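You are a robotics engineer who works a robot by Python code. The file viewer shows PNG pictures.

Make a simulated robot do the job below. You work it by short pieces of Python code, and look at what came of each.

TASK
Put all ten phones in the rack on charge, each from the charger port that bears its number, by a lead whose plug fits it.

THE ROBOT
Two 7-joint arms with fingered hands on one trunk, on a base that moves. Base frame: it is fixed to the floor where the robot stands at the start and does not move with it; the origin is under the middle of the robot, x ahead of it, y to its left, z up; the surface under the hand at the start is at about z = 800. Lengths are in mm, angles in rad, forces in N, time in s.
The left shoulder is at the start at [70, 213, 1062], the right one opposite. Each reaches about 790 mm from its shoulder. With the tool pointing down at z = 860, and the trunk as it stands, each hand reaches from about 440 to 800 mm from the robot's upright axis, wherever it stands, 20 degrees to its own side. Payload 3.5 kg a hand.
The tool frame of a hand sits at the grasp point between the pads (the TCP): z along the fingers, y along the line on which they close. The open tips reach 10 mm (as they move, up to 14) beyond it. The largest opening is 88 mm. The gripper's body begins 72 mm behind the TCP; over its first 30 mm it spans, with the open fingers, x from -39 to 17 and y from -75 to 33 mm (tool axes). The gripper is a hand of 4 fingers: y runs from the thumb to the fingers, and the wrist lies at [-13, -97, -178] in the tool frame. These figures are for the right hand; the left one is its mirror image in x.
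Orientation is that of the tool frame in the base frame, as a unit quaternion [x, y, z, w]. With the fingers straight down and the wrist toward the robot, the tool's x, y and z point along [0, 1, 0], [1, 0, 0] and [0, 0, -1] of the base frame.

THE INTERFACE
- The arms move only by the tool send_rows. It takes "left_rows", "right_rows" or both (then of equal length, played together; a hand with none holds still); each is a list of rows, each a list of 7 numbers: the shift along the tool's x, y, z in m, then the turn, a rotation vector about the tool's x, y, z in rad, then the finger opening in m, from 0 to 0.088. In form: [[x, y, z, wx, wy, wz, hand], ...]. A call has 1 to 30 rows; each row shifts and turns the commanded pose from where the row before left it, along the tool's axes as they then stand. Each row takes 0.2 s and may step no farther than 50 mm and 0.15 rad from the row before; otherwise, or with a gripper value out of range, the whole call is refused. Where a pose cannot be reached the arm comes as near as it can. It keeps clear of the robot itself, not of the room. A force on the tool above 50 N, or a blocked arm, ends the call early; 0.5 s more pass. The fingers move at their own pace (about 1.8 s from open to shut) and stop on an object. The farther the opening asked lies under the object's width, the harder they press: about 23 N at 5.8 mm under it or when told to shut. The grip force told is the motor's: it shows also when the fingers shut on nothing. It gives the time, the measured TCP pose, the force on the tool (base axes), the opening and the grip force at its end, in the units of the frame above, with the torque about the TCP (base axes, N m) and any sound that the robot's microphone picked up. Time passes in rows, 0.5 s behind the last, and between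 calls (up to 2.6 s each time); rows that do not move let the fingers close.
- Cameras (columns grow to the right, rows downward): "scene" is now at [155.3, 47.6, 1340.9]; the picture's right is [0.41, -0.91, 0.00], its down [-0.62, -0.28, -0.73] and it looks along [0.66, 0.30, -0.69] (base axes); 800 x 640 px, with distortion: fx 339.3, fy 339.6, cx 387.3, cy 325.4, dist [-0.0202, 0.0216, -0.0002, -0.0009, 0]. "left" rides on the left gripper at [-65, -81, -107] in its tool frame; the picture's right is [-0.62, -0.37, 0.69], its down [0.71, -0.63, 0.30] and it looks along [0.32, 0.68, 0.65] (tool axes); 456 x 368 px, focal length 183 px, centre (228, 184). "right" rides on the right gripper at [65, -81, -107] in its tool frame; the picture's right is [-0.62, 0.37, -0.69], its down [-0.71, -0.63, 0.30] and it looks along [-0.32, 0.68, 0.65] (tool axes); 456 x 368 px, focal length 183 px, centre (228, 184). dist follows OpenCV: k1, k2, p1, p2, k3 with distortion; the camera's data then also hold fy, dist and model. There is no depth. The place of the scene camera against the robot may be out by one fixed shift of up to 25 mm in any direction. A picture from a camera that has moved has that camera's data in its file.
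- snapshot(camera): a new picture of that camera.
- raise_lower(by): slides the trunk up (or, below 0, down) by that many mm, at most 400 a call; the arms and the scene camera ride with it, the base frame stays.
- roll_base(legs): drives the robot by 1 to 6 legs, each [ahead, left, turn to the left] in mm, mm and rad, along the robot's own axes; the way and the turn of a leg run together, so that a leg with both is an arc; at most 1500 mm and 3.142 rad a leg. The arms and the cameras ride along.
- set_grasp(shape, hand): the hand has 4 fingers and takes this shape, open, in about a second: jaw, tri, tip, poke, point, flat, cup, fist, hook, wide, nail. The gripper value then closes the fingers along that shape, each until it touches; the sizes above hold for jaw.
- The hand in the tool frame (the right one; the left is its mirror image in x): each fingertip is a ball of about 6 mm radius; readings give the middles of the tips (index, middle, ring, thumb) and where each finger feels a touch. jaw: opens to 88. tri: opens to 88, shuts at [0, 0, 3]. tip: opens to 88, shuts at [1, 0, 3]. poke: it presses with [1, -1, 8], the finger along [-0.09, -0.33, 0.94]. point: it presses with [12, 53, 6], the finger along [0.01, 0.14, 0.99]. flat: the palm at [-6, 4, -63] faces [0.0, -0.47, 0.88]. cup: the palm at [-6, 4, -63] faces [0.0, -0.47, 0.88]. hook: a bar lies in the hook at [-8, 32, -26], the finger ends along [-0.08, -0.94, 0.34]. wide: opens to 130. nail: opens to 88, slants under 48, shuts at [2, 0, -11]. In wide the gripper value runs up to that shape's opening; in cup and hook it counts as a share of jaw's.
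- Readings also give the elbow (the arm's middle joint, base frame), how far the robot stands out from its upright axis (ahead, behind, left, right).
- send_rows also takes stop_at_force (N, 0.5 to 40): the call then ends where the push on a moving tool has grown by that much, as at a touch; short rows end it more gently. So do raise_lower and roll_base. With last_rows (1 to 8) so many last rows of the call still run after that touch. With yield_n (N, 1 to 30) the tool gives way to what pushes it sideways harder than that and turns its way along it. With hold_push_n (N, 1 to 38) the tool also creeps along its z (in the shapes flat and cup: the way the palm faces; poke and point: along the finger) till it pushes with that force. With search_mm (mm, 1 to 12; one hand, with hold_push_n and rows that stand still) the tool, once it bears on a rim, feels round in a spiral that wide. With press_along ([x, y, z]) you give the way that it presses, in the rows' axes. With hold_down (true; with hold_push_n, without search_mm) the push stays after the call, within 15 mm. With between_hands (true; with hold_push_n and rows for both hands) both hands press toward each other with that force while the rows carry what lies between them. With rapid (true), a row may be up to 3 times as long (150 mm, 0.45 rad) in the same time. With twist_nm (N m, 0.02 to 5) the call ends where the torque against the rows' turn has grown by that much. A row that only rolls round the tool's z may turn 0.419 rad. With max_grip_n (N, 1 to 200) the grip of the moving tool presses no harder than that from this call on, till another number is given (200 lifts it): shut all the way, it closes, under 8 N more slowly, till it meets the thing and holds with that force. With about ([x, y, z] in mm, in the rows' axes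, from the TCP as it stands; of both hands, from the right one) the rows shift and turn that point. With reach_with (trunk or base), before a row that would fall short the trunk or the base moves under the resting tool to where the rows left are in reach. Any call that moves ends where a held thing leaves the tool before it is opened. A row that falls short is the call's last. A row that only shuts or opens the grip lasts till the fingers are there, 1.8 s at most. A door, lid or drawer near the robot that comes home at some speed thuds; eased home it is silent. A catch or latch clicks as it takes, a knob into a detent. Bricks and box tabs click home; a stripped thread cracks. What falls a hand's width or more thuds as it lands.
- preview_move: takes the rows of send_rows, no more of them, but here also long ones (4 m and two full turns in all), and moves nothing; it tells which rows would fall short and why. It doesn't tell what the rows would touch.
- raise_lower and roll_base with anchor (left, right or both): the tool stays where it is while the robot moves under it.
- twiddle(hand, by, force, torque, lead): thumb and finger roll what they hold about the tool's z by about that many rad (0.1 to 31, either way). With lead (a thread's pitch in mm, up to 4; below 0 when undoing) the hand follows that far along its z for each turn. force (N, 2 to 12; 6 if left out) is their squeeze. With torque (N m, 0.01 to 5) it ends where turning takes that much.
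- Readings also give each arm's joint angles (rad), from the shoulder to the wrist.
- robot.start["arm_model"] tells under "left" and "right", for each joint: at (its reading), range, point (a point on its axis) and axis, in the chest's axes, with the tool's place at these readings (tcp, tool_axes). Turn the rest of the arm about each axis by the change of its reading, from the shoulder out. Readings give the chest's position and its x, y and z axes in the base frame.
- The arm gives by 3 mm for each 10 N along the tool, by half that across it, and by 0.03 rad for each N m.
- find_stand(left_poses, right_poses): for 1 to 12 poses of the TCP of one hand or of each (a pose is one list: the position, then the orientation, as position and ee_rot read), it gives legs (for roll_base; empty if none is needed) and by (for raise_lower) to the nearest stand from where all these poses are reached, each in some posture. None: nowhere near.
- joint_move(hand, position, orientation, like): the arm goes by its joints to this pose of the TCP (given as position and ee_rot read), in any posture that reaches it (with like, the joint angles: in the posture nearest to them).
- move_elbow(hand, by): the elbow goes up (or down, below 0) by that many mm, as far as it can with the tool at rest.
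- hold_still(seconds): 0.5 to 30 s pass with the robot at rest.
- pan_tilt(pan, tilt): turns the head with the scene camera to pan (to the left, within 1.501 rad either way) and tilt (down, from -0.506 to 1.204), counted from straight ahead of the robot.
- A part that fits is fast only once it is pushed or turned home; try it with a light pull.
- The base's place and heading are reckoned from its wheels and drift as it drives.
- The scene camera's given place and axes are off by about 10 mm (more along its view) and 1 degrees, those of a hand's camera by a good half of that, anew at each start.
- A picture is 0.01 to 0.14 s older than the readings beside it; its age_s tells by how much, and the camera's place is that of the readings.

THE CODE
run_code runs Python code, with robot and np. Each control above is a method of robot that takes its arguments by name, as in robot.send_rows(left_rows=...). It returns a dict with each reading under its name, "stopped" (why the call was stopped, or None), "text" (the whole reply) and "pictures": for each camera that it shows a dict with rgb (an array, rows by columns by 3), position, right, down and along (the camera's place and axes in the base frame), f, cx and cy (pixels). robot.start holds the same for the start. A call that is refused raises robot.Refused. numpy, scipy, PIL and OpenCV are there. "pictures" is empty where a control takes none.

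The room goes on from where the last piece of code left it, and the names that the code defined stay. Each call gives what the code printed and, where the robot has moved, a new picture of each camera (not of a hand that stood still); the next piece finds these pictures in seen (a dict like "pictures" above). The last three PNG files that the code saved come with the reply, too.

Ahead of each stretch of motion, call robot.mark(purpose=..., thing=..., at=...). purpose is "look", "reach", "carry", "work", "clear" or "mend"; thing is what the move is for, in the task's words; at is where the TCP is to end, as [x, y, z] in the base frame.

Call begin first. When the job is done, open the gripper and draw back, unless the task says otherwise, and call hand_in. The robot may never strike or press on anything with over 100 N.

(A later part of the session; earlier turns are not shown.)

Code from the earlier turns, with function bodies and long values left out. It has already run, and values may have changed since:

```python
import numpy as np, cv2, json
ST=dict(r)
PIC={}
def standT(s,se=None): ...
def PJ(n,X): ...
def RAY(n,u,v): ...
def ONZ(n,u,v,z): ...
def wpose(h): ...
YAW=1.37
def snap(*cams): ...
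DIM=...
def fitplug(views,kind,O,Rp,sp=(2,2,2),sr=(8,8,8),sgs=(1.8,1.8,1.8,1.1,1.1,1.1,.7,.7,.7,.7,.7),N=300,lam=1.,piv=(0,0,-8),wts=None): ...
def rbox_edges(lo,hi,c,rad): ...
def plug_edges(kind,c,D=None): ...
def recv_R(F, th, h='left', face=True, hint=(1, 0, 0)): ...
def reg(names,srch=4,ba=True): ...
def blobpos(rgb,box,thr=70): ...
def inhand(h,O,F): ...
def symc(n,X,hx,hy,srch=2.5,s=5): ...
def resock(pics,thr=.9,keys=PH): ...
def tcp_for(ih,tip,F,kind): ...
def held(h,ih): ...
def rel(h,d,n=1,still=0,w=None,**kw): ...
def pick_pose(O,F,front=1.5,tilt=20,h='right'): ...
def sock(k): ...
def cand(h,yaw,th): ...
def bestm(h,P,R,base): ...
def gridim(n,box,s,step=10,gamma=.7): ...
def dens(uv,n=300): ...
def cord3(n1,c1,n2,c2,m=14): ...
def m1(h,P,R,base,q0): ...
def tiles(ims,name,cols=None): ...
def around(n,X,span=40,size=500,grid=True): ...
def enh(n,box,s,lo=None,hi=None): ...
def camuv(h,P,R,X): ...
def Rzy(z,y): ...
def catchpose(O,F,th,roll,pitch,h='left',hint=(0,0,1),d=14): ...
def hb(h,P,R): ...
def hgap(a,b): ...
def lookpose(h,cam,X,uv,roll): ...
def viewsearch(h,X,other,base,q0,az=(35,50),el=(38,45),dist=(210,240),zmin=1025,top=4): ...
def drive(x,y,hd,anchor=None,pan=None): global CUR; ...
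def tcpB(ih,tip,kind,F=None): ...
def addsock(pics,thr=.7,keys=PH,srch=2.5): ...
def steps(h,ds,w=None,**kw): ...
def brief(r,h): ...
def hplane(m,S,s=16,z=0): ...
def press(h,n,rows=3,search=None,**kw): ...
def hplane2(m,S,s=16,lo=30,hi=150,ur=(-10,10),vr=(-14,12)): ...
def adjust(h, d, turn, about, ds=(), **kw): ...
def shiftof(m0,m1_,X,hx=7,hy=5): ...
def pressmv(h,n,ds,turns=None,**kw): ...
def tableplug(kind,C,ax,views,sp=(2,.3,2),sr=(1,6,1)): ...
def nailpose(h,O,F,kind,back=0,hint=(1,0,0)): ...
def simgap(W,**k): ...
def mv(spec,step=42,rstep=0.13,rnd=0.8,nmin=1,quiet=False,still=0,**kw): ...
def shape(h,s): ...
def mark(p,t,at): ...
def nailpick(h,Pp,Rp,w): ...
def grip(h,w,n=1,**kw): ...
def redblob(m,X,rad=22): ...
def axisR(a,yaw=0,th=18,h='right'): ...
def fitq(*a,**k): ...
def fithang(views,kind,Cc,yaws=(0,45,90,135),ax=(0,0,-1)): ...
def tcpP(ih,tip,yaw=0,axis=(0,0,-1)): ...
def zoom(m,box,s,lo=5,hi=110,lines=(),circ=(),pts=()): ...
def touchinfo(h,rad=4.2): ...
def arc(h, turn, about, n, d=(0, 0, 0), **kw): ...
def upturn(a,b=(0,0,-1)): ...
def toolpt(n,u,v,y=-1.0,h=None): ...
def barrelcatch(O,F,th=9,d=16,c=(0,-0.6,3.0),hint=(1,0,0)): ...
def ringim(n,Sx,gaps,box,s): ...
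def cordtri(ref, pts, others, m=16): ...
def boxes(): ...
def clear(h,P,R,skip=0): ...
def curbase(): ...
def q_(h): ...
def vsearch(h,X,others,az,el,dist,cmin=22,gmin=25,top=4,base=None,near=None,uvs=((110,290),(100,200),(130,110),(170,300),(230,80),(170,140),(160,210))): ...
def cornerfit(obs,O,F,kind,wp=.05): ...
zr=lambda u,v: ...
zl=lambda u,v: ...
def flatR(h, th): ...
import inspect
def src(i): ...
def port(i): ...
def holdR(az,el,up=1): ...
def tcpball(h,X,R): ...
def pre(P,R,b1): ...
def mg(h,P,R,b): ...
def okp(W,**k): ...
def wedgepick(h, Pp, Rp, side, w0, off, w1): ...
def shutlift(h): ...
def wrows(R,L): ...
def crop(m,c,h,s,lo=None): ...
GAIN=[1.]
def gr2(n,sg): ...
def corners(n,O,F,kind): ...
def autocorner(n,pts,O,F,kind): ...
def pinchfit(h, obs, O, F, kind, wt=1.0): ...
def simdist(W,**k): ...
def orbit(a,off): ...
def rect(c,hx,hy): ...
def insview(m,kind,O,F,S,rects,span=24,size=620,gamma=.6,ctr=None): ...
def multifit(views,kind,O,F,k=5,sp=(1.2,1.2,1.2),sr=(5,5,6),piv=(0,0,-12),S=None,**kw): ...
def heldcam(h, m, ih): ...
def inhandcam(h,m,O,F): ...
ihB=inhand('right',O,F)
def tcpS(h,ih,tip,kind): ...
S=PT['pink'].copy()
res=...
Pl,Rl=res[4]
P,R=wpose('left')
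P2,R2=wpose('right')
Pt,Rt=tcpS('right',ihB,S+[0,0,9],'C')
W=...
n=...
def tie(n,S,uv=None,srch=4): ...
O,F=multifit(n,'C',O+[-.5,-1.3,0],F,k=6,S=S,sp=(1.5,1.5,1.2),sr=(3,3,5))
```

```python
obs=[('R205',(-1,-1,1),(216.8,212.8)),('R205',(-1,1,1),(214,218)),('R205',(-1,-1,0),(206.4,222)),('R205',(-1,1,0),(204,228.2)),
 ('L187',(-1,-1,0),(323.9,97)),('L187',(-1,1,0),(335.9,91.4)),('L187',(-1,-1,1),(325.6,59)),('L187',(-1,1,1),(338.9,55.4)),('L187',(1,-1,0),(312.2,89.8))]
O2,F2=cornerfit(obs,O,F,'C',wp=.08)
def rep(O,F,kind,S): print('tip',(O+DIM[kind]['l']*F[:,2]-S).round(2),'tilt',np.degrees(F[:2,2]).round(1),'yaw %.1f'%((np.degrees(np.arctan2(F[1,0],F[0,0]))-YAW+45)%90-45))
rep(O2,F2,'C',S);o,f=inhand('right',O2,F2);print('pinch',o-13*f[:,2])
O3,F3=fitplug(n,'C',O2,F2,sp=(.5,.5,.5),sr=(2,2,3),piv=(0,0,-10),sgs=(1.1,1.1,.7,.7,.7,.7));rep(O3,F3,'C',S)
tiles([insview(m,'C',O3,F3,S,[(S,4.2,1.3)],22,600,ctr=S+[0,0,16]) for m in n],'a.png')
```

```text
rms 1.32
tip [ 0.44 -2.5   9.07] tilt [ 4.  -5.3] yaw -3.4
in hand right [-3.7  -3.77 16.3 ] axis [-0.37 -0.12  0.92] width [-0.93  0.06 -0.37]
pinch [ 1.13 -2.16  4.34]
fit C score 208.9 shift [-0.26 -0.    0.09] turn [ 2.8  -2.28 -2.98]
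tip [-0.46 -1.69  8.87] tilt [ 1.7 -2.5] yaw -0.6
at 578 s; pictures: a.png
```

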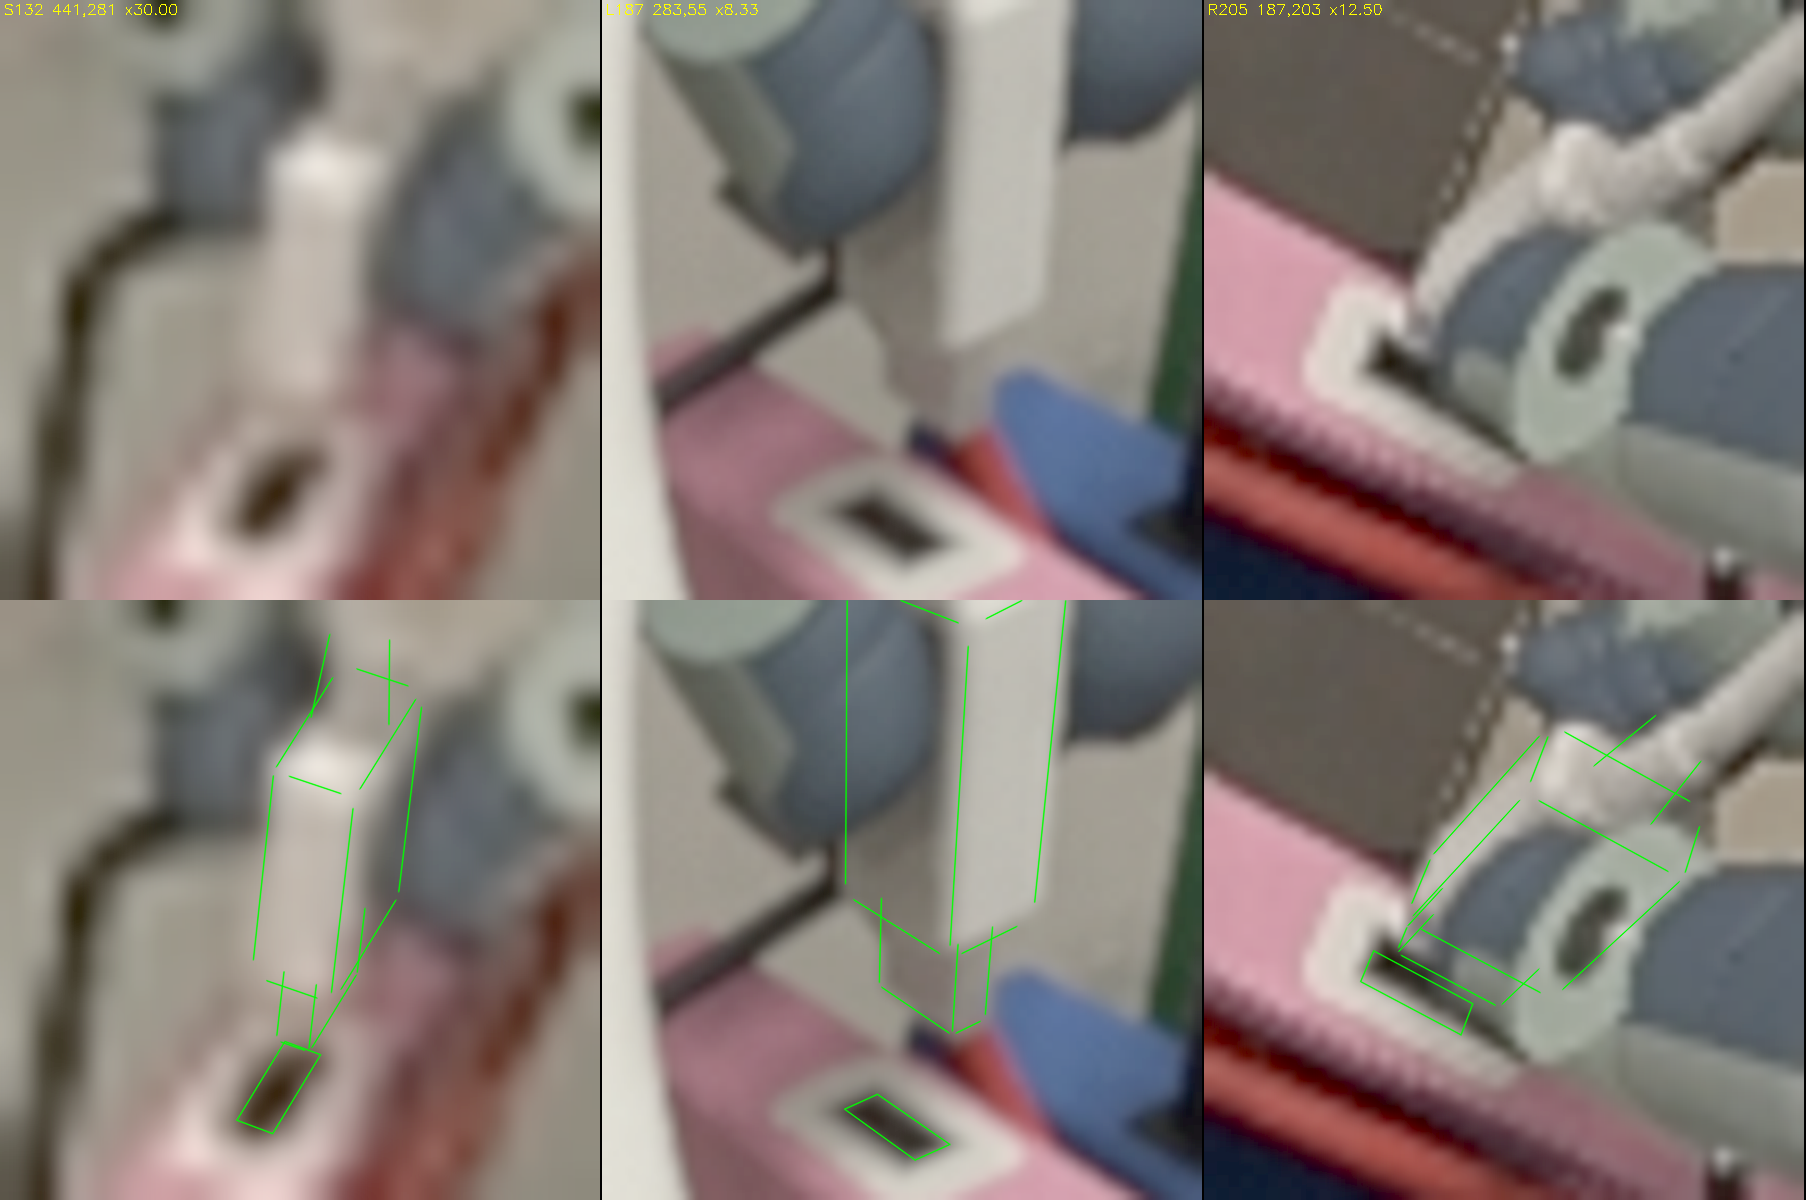

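```python
Om=(O3+O)/2+[.4,-.2,0];Fm=F3;rep(Om,Fm,'C',S);ihB=inhand('right',Om,Fm);tip=Om+6.5*Fm[:,2];d=S+[0,0,2.8]-tip;P0=wpose('right')[0]
mark('work','phone plug into phone 3',P0+d-[0,0,9])
r=adjust('right',d*[1,1,.5],upturn(Fm[:,2])*.8,tip,[[0,0,d[2]*.5],[0,0,0]])
n0=n;n=snap('scene','left','right');reg(n)
for a,c in zip(n0,n):
    if a[0]!='R': PIC[c]['e']=PIC[a]['e'].copy()
O,F=held('right',ihB);rep(O,F,'C',S)
tiles([insview(m,'C',O,F,S,[(S,4.2,1.3)],20,600,ctr=S+[0,0,12]) for m in n],'a.png')
```

```text
tip [-0.65 -1.57  8.96] tilt [ 1.7 -2.5] yaw -0.6
in hand right [-2.88 -3.24 16.66] axis [-0.33 -0.08  0.94] width [-0.94  0.1  -0.32]
right [687.4 587.8 989.8] F [0.5, -0.5, 1.0] w 2.6 g 6.5 t 578.7  ['right_touch: [[0.6, 2.9, 2.7], -, -, [0.8, -3.8, 3.2]]']
   moved [ 0.98  0.52 -6.86]
snap ['S133', 'L188', 'R206']
{'S133': (19, array([-0.4, -0.1,  0. ,  0.5, -2.2,  0.3])), 'L188': (0, array([0., 0., 0., 0., 0., 0.])), 'R206': (1, array([-0.6,  0.2, -0.5, -0.3, -0.9, -0.1]))}
tip [-0.39  0.15  2.04] tilt [ 0.6 -0.7] yaw -0.6
at 579 s; pictures: scene, right, a.png
```

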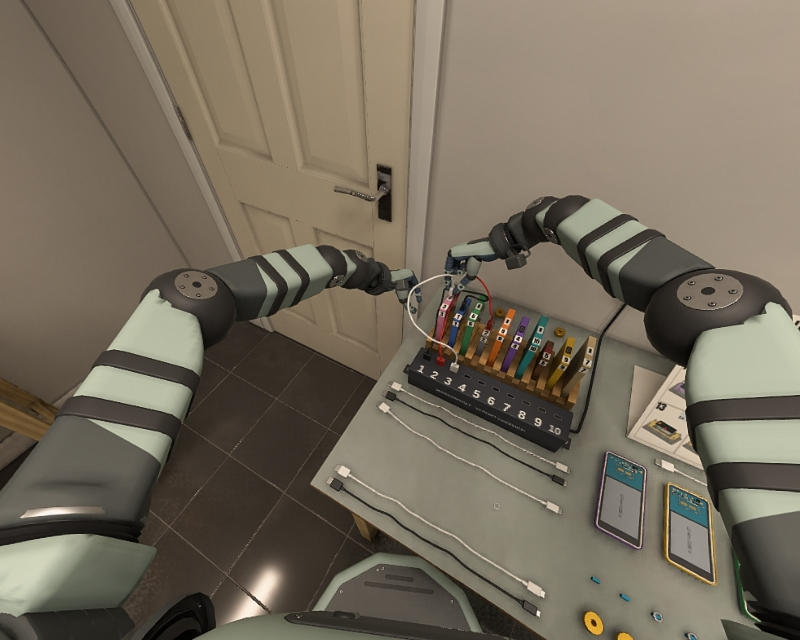

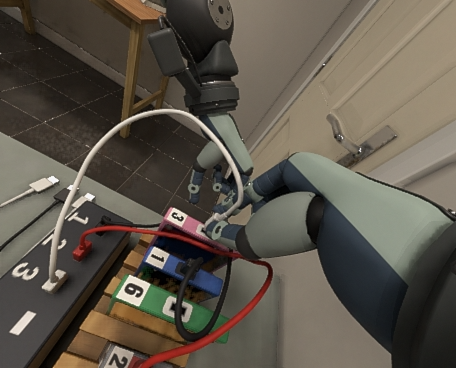

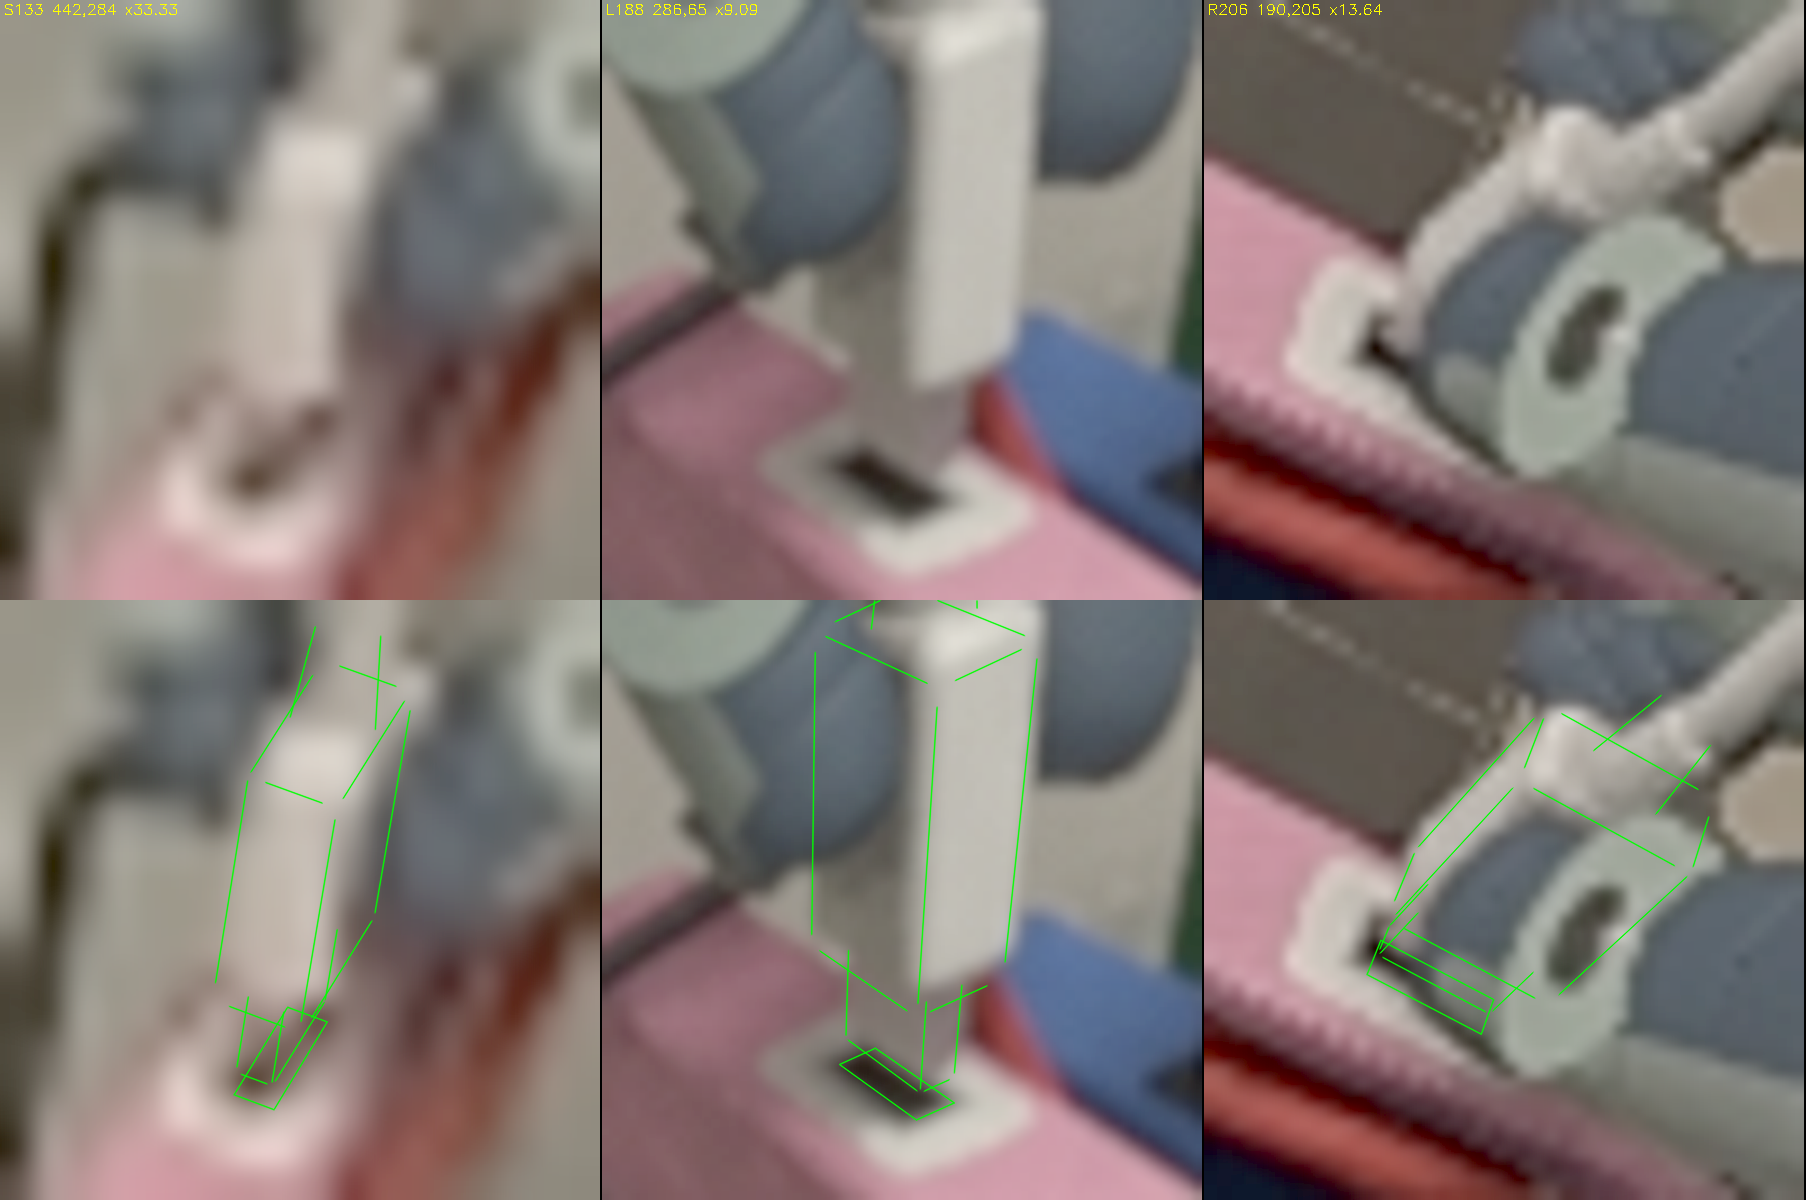

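```python
def cpx(x,y,k,x0,y0,s): return (x0+(x-602*k)/s,y0+y/s)
tie(n[1],S,cpx(893,485,1,286,65,9.09))
lab=[ONZ(n[1],*cpx(x,y,1,286,65,9.09),S[2])-S for x,y in((757,463),(905,578),(1038,510))];print(np.round(lab,1))
labR=[ONZ(n[2],*cpx(x,y,2,190,205,13.64),S[2])-S for x,y in((1335,252),(1281,358))];print(np.round(labR,1))
dR=(lab[1]+lab[2])/2-(labR[0]+labR[1])/2;print(dR)
tie(n[2],S,PJ(n[2],S-dR));tie(n[0],S,PJ(n[0],S))
O,F=multifit(n,'C',O+[1,-.7,0],F,k=5,S=S,sp=(.8,.8,.8),sr=(2.5,2.5,4),sgs=(1.1,1.1,1.1,.7,.7,.7,.7,.7))
tiles([insview(m,'C',O,F,S,[(S,4.2,1.3)],20,600,ctr=S+[0,0,12]) for m in n],'a.png')
```

```text
L188 tied [ 0.  -0.1  0.1] q 0.00 [318.  118.4]
[[ 8.1  5.   0. ]
 [-8.8  4.7  0. ]
 [-7.9 -4.7  0. ]]
[[-9.3  5.2  0. ]
 [-9.6 -3.3  0. ]]
[ 1.11 -0.97  0.  ]
R206 tied [ 1.2 -0.8 -0.2] q 0.00 [205.9 231.8]
S133 tied [-0.  0. -0.] q 0.00 [450.4 297.7]
204.0 tip [-0.  -0.7  2.6] tilt [-0.9 -0.8] yaw -0.2
203.3 tip [-0.1 -0.6  2.7] tilt [-1.  -0.6] yaw 0.5
202.1 tip [-0.  -0.7  2.6] tilt [-0.8 -1. ] yaw -0.1
201.9 tip [-0.1 -0.6  2.7] tilt [-1.1 -0.7] yaw -0.3
at 579 s; pictures: a.png
```

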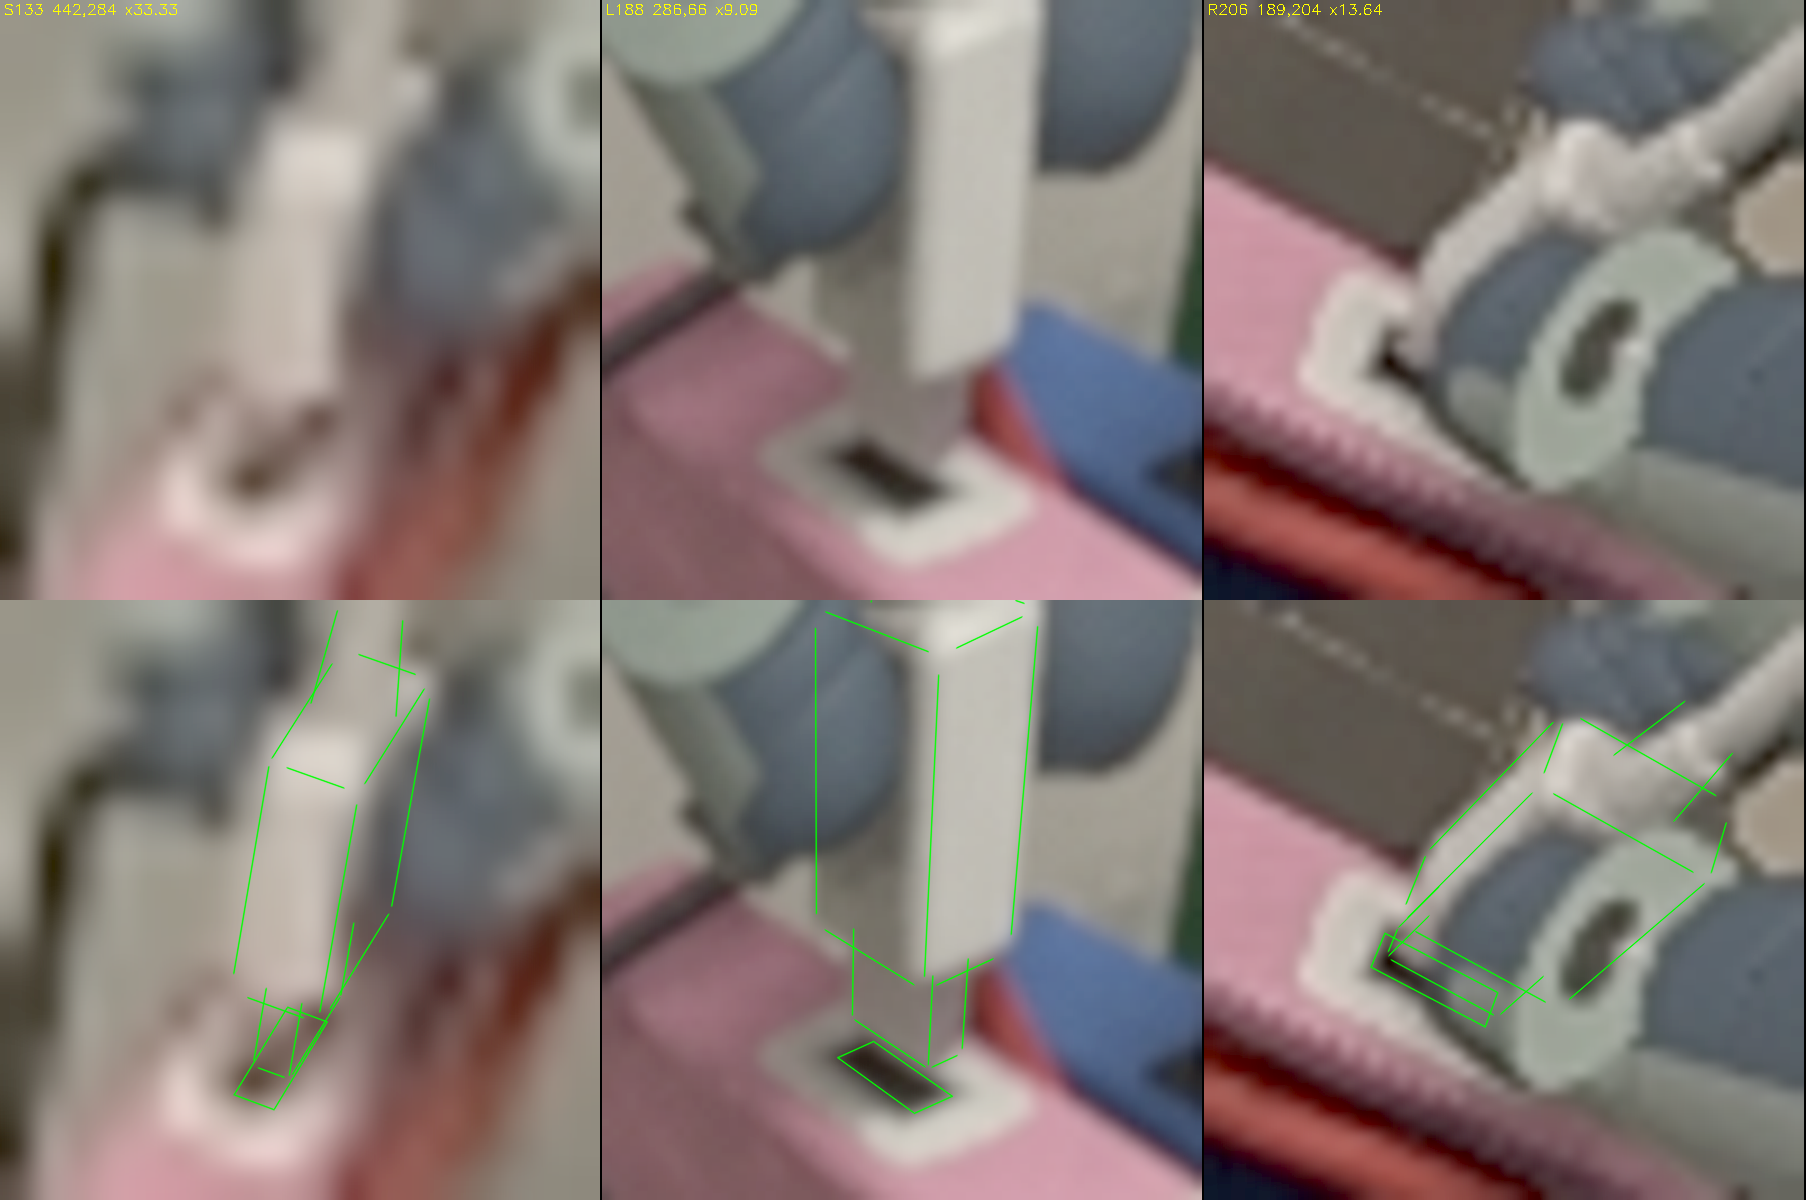

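```python
O=O+[.3,-.15,-.15];ihB=inhand('right',O,F)
r=steps('right',[[-.2,.6,-.8]]+[[0,0,-1.2]]*6,stop_at_force=2.5)
def look(prev):
    n=snap('scene','left','right');reg(n,ba=False)
    for a,c in zip(prev,n): PIC[c]['e']=PIC[a]['e'].copy()
    return n
n=look(n);O,F=held('right',ihB);rep(O,F,'C',S)
O,F=multifit(n[:2],'C',O,F,k=3,S=S,sp=(.6,.6,.8),sr=(2.5,2.5,3),sgs=(1.1,1.1,1.1,.7,.7,.7,.7,.7))
tiles([insview(m,'C',O,F,S,[(S,4.2,1.3)],20,600,ctr=S+[0,0,10]) for m in n],'a.png')
```

```text
in hand right [-3.61 -4.09 15.91] axis [-0.31 -0.08  0.95] width [-0.95  0.11 -0.3 ]
right [687.7 587.6 986.4] F [-0.7, 0.5, 0.7] w 2.6 g 6.9 t 580.5 stopped in row 7 (right hand): the force on the tool changed by as muc ['right_touch: [[1.6, 3.2, 2.7], -, -, [0.7, -3.9, 2.7]]']
   moved [ 0.65 -0.68 -3.37]
snap ['S134', 'L189', 'R207']
{'S134': (19, array([0., 0., 0., 0., 0., 0.])), 'L189': (0, array([0., 0., 0., 0., 0., 0.])), 'R207': (1, array([0., 0., 0., 0., 0., 0.]))}
tip [ 1.11 -0.9  -0.88] tilt [-0.9 -0.8] yaw -0.1
153.9 tip [-0.3  0.5 -1. ] tilt [-2.2  1.2] yaw -0.7
151.3 tip [ 0.1  0.2 -1.4] tilt [-2.5  1.4] yaw -1.0
150.0 tip [-0.   0.3 -1.3] tilt [-2.2  1.4] yaw 0.2
at 580 s; pictures: scene, right, a.png
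```

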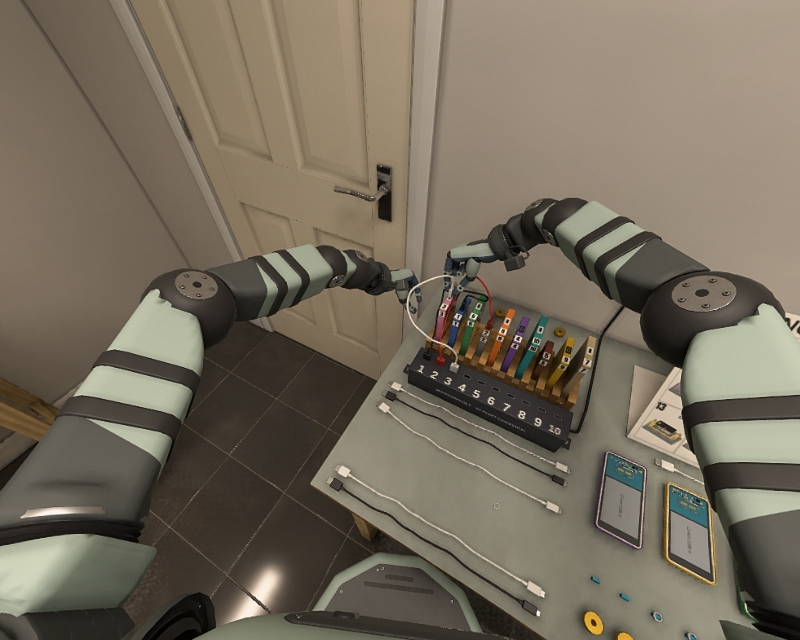

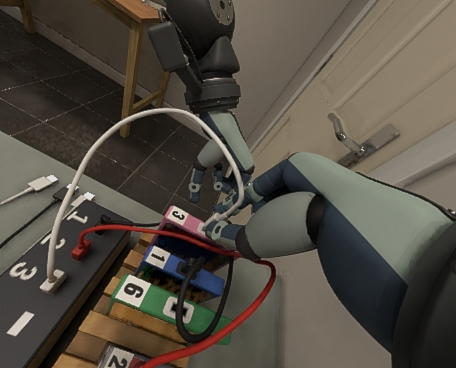

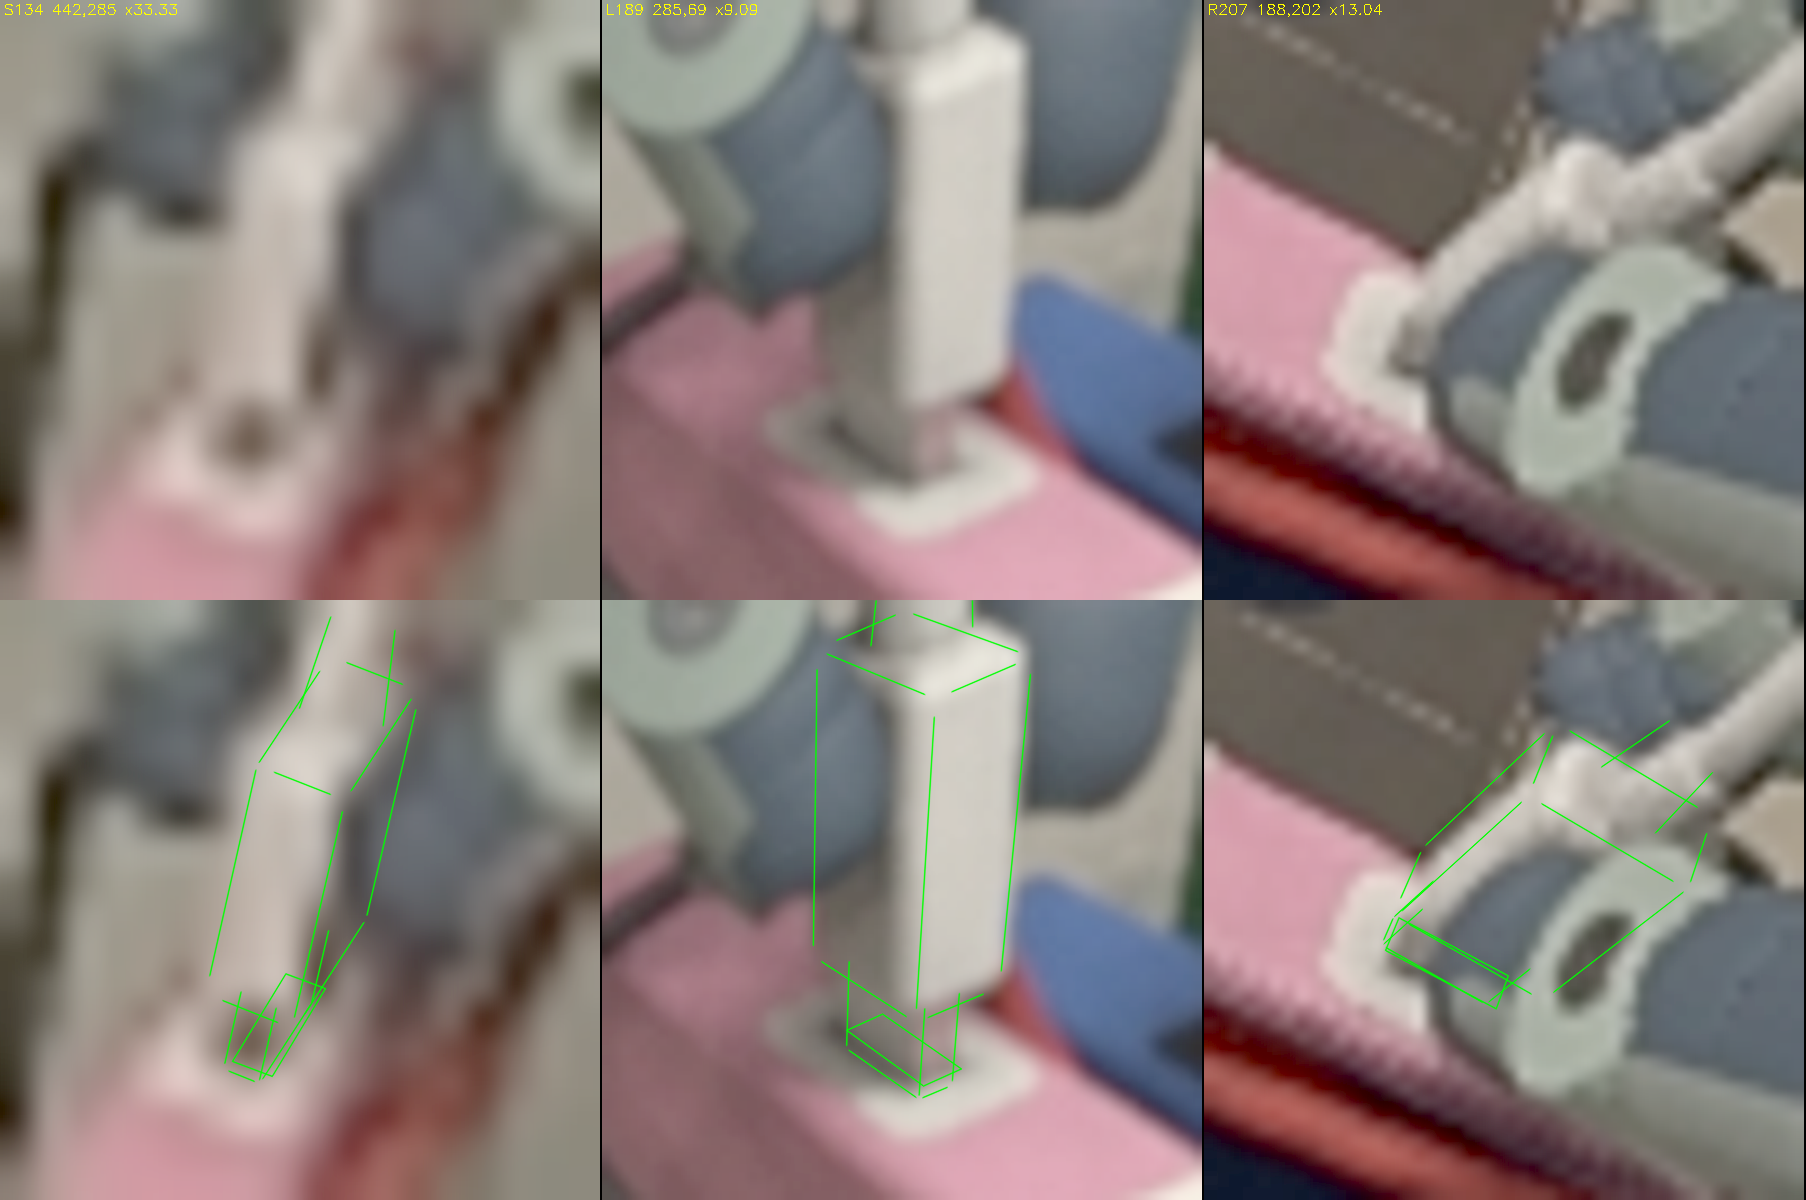

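```python
r=pressmv('right',7.5,[[0,0,0]]*6,max_grip_n=8.5);print(ST['right_fingertips'])
n=look(n);O,F=multifit(n[:2],'C',O-[0,0,1],F,k=3,S=S,sp=(.6,.6,1.2),sr=(3,3,3),sgs=(1.8,1.1,1.1,.7,.7,.7,.7,.7))
tiles([insview(m,'C',O,F,S,[(S,4.2,1.3)],20,500,ctr=S+[0,0,10]) for m in n],'a.png')
```

```text
right [689.  589.5 985.1] F [0.5, -0.9, 8.4] w 2.8 g 8.9 t 581.9  ['right_mean force: [0.87, -0.07, 5.44]', 'right_touch: [[0.6, 2.8, 3.0], -, -, [1.0, -4.2, 3.8]]']
   moved [ 1.05  1.26 -1.33]
[[0.8, 6.0, 3.0], [-6.7, -2.0, -48.9], [-21.4, -3.5, -55.3], [0.7, -7.7, 1.7]]
snap ['S135', 'L190', 'R208']
{'S135': (19, array([0., 0., 0., 0., 0., 0.])), 'L190': (0, array([0., 0., 0., 0., 0., 0.])), 'R208': (1, array([0., 0., 0., 0., 0., 0.]))}
153.2 tip [ 0.1  0.6 -1.2] tilt [-2.2 -0.9] yaw -0.8
152.3 tip [-0.   0.7 -1.2] tilt [-2.8  0.5] yaw -2.8
148.9 tip [-0.2  0.6 -1.3] tilt [-3.5  0.5] yaw -3.0
at 582 s; pictures: scene, a.png
```

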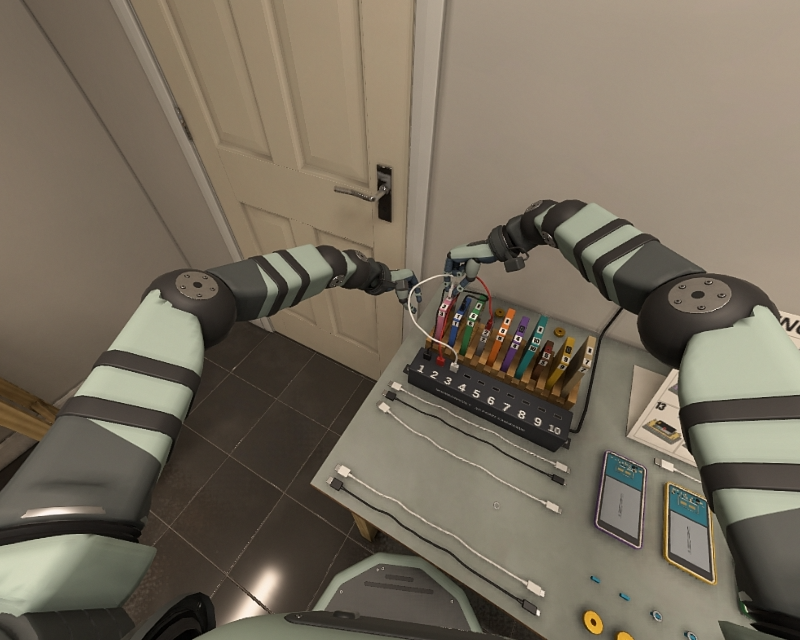

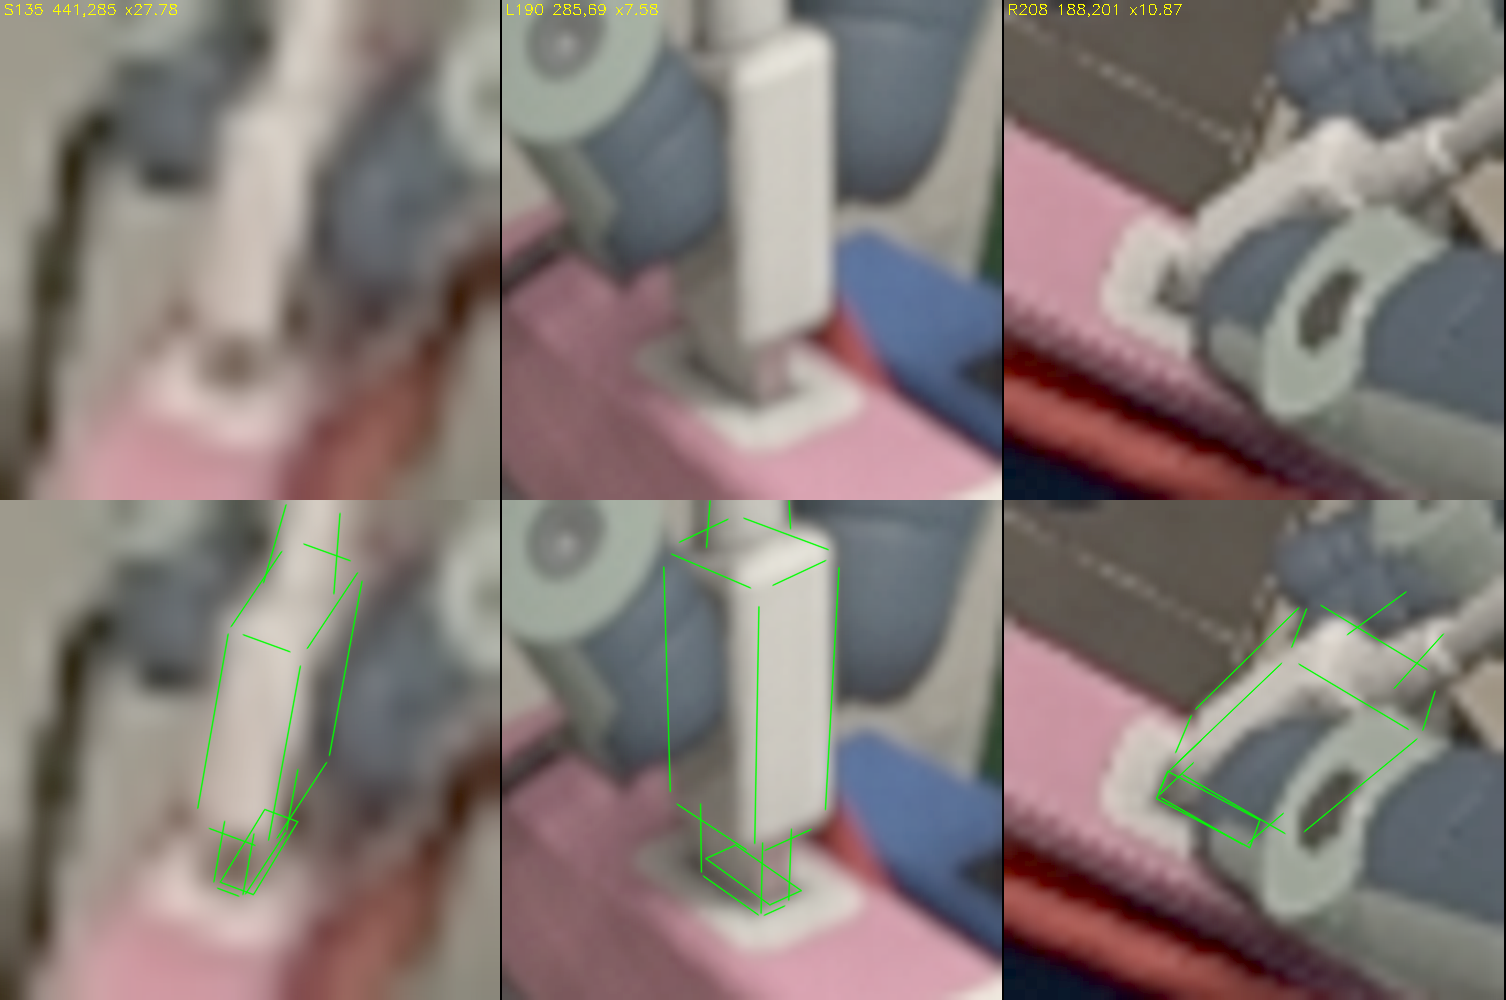

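```python
r=pressmv('right',7.5,[[-1.3,-.4,0],[-1.3,-.4,0]]+[[0,0,0]]*3);print(ST['right_fingertips'])
n=look(n);O,F=multifit(n[:2],'C',O-[0,0,1],F,k=3,S=S,sp=(.6,.6,1.2),sr=(3,3,3),sgs=(1.8,1.1,1.1,.7,.7,.7,.7,.7))
tiles([insview(m,'C',O,F,S,[(S,4.2,1.3)],20,500,ctr=S+[0,0,10]) for m in n],'a.png')
```

```text
right [686.2 587.3 985.2] F [0.7, 1.0, 7.8] w 2.9 g 8.4 t 583.1  ['right_mean force: [1.3, 0.14, 6.96]', 'right_touch: [[0.9, 3.5, 2.8], -, -, [0.4, -3.7, 3.0]]']
   moved [-2.07 -1.44  0.52]
[[0.8, 6.0, 3.0], [-6.7, -2.0, -48.9], [-21.4, -3.5, -55.3], [-0.1, -7.9, 2.6]]
snap ['S136', 'L191', 'R209']
{'S136': (19, array([0., 0., 0., 0., 0., 0.])), 'L191': (0, array([0., 0., 0., 0., 0., 0.])), 'R209': (1, array([0., 0., 0., 0., 0., 0.]))}
141.7 tip [-0.   0.  -1.7] tilt [0.3 1. ] yaw -0.1
140.6 tip [-0.5  0.3 -1.4] tilt [-2.   2.4] yaw -0.2
135.1 tip [ 0.2 -0.1 -1.8] tilt [0.9 0.7] yaw -1.2
at 583 s; pictures: scene, a.png
```

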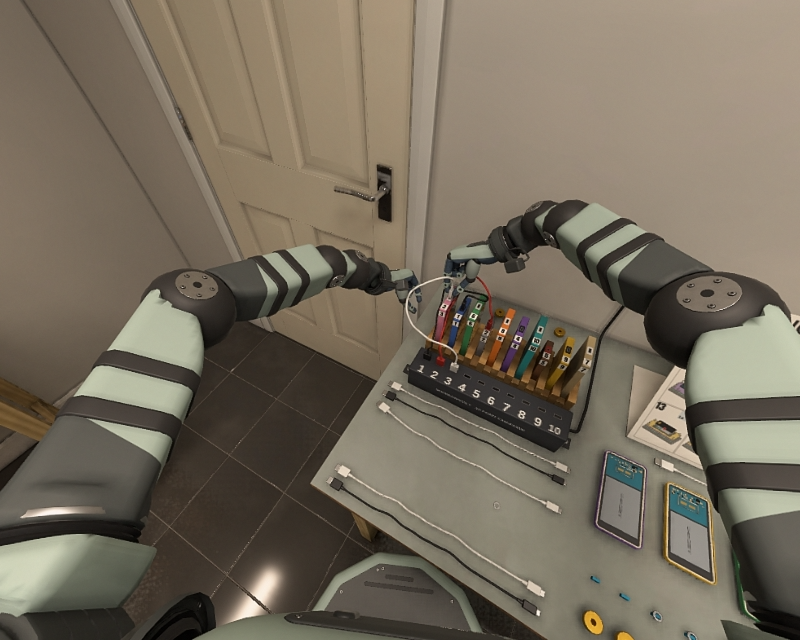

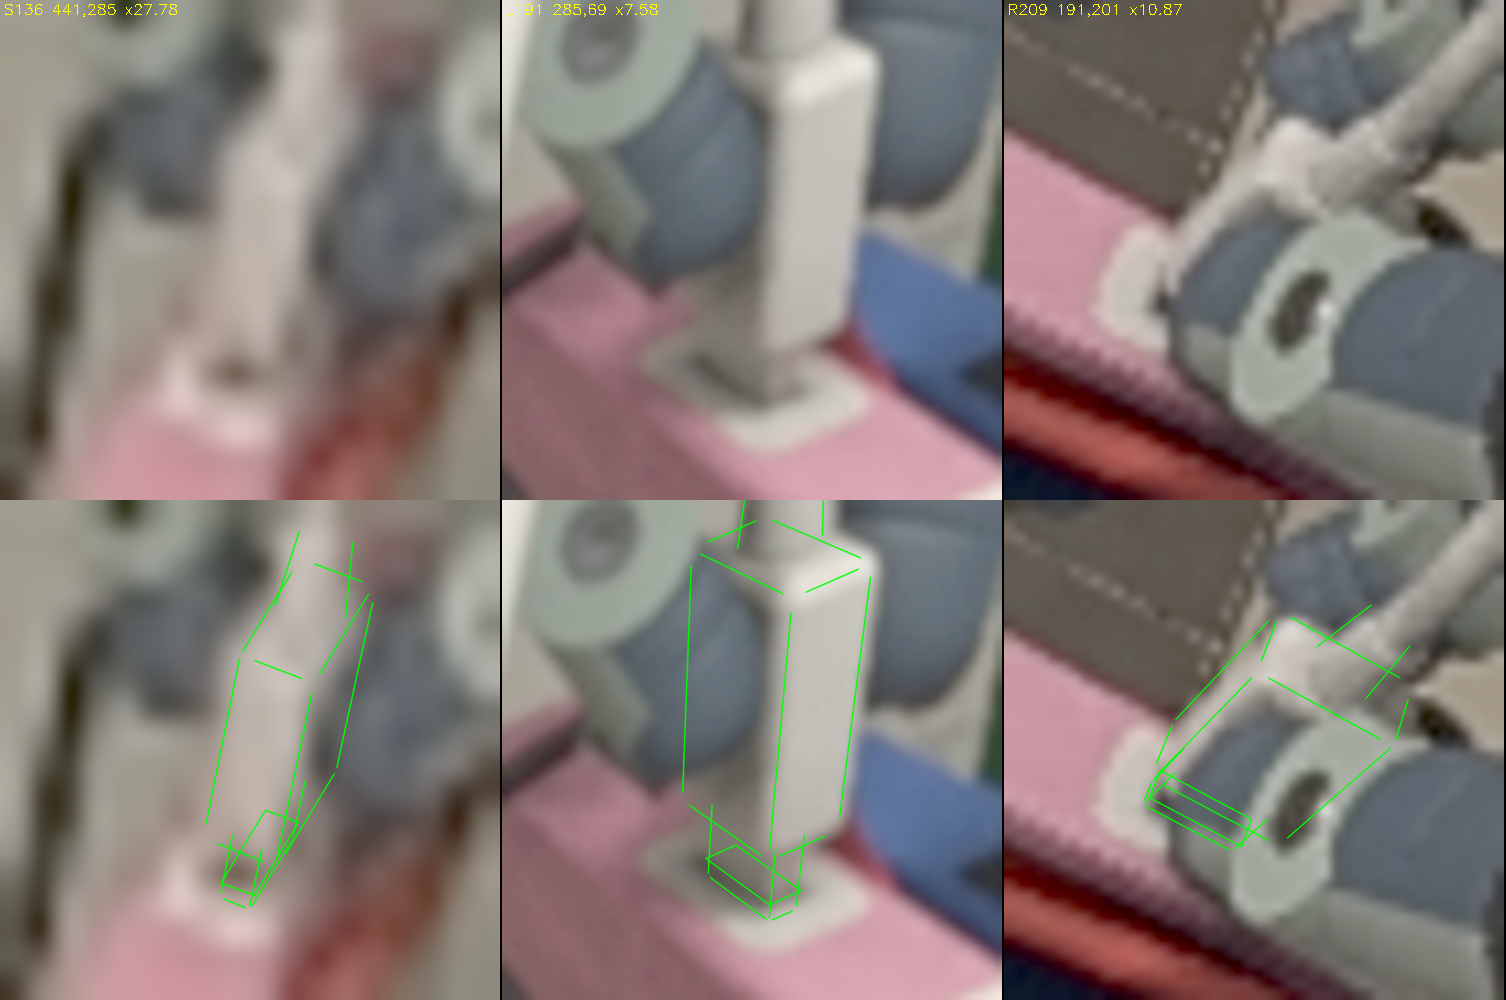

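```python
r=pressmv('right',14,[[-.4,0,0],[-.5,0,0]]+[[0,0,0]]*5,max_grip_n=15);print(ST['right_fingertips'])
n=look(n);O,F=multifit(n[:2],'C',O-[0,0,2.5],F,k=3,S=S,sp=(.6,.6,2),sr=(3,3,3),sgs=(1.8,1.8,1.1,1.1,.7,.7,.7,.7,.7))
tiles([insview(m,'C',O,F,S,[(S,4.2,1.3)],20,500,ctr=S+[0,0,10]) for m in n],'a.png')
```

```text
right [685.3 587.3 979.3] F [1.3, 0.0, 11.7] w 3.2 g 15.0 t 585.0  ['right_mean force: [0.98, -0.96, 10.55]', 'right_touch: [[1.0, 3.0, 2.3], -, -, [0.6, -3.8, 2.2]]', 'heard: snap']
   moved [-1.06 -0.23 -5.48]
[[1.8, 5.9, 3.2], [-6.7, -2.0, -48.9], [-21.4, -3.5, -55.3], [0.4, -7.0, 2.4]]
snap ['S137', 'L192', 'R210']
{'S137': (19, array([0., 0., 0., 0., 0., 0.])), 'L192': (0, array([0., 0., 0., 0., 0., 0.])), 'R210': (1, array([0., 0., 0., 0., 0., 0.]))}
131.4 tip [-1.7  1.3 -7. ] tilt [-3.2  5.5] yaw 3.8
126.1 tip [ 0.1 -0.3 -7.5] tilt [2.7 0.7] yaw 0.8
122.8 tip [ 0.3 -0.9 -7.7] tilt [2.4 0.1] yaw -1.8
at 585 s; pictures: scene, right, a.png
```

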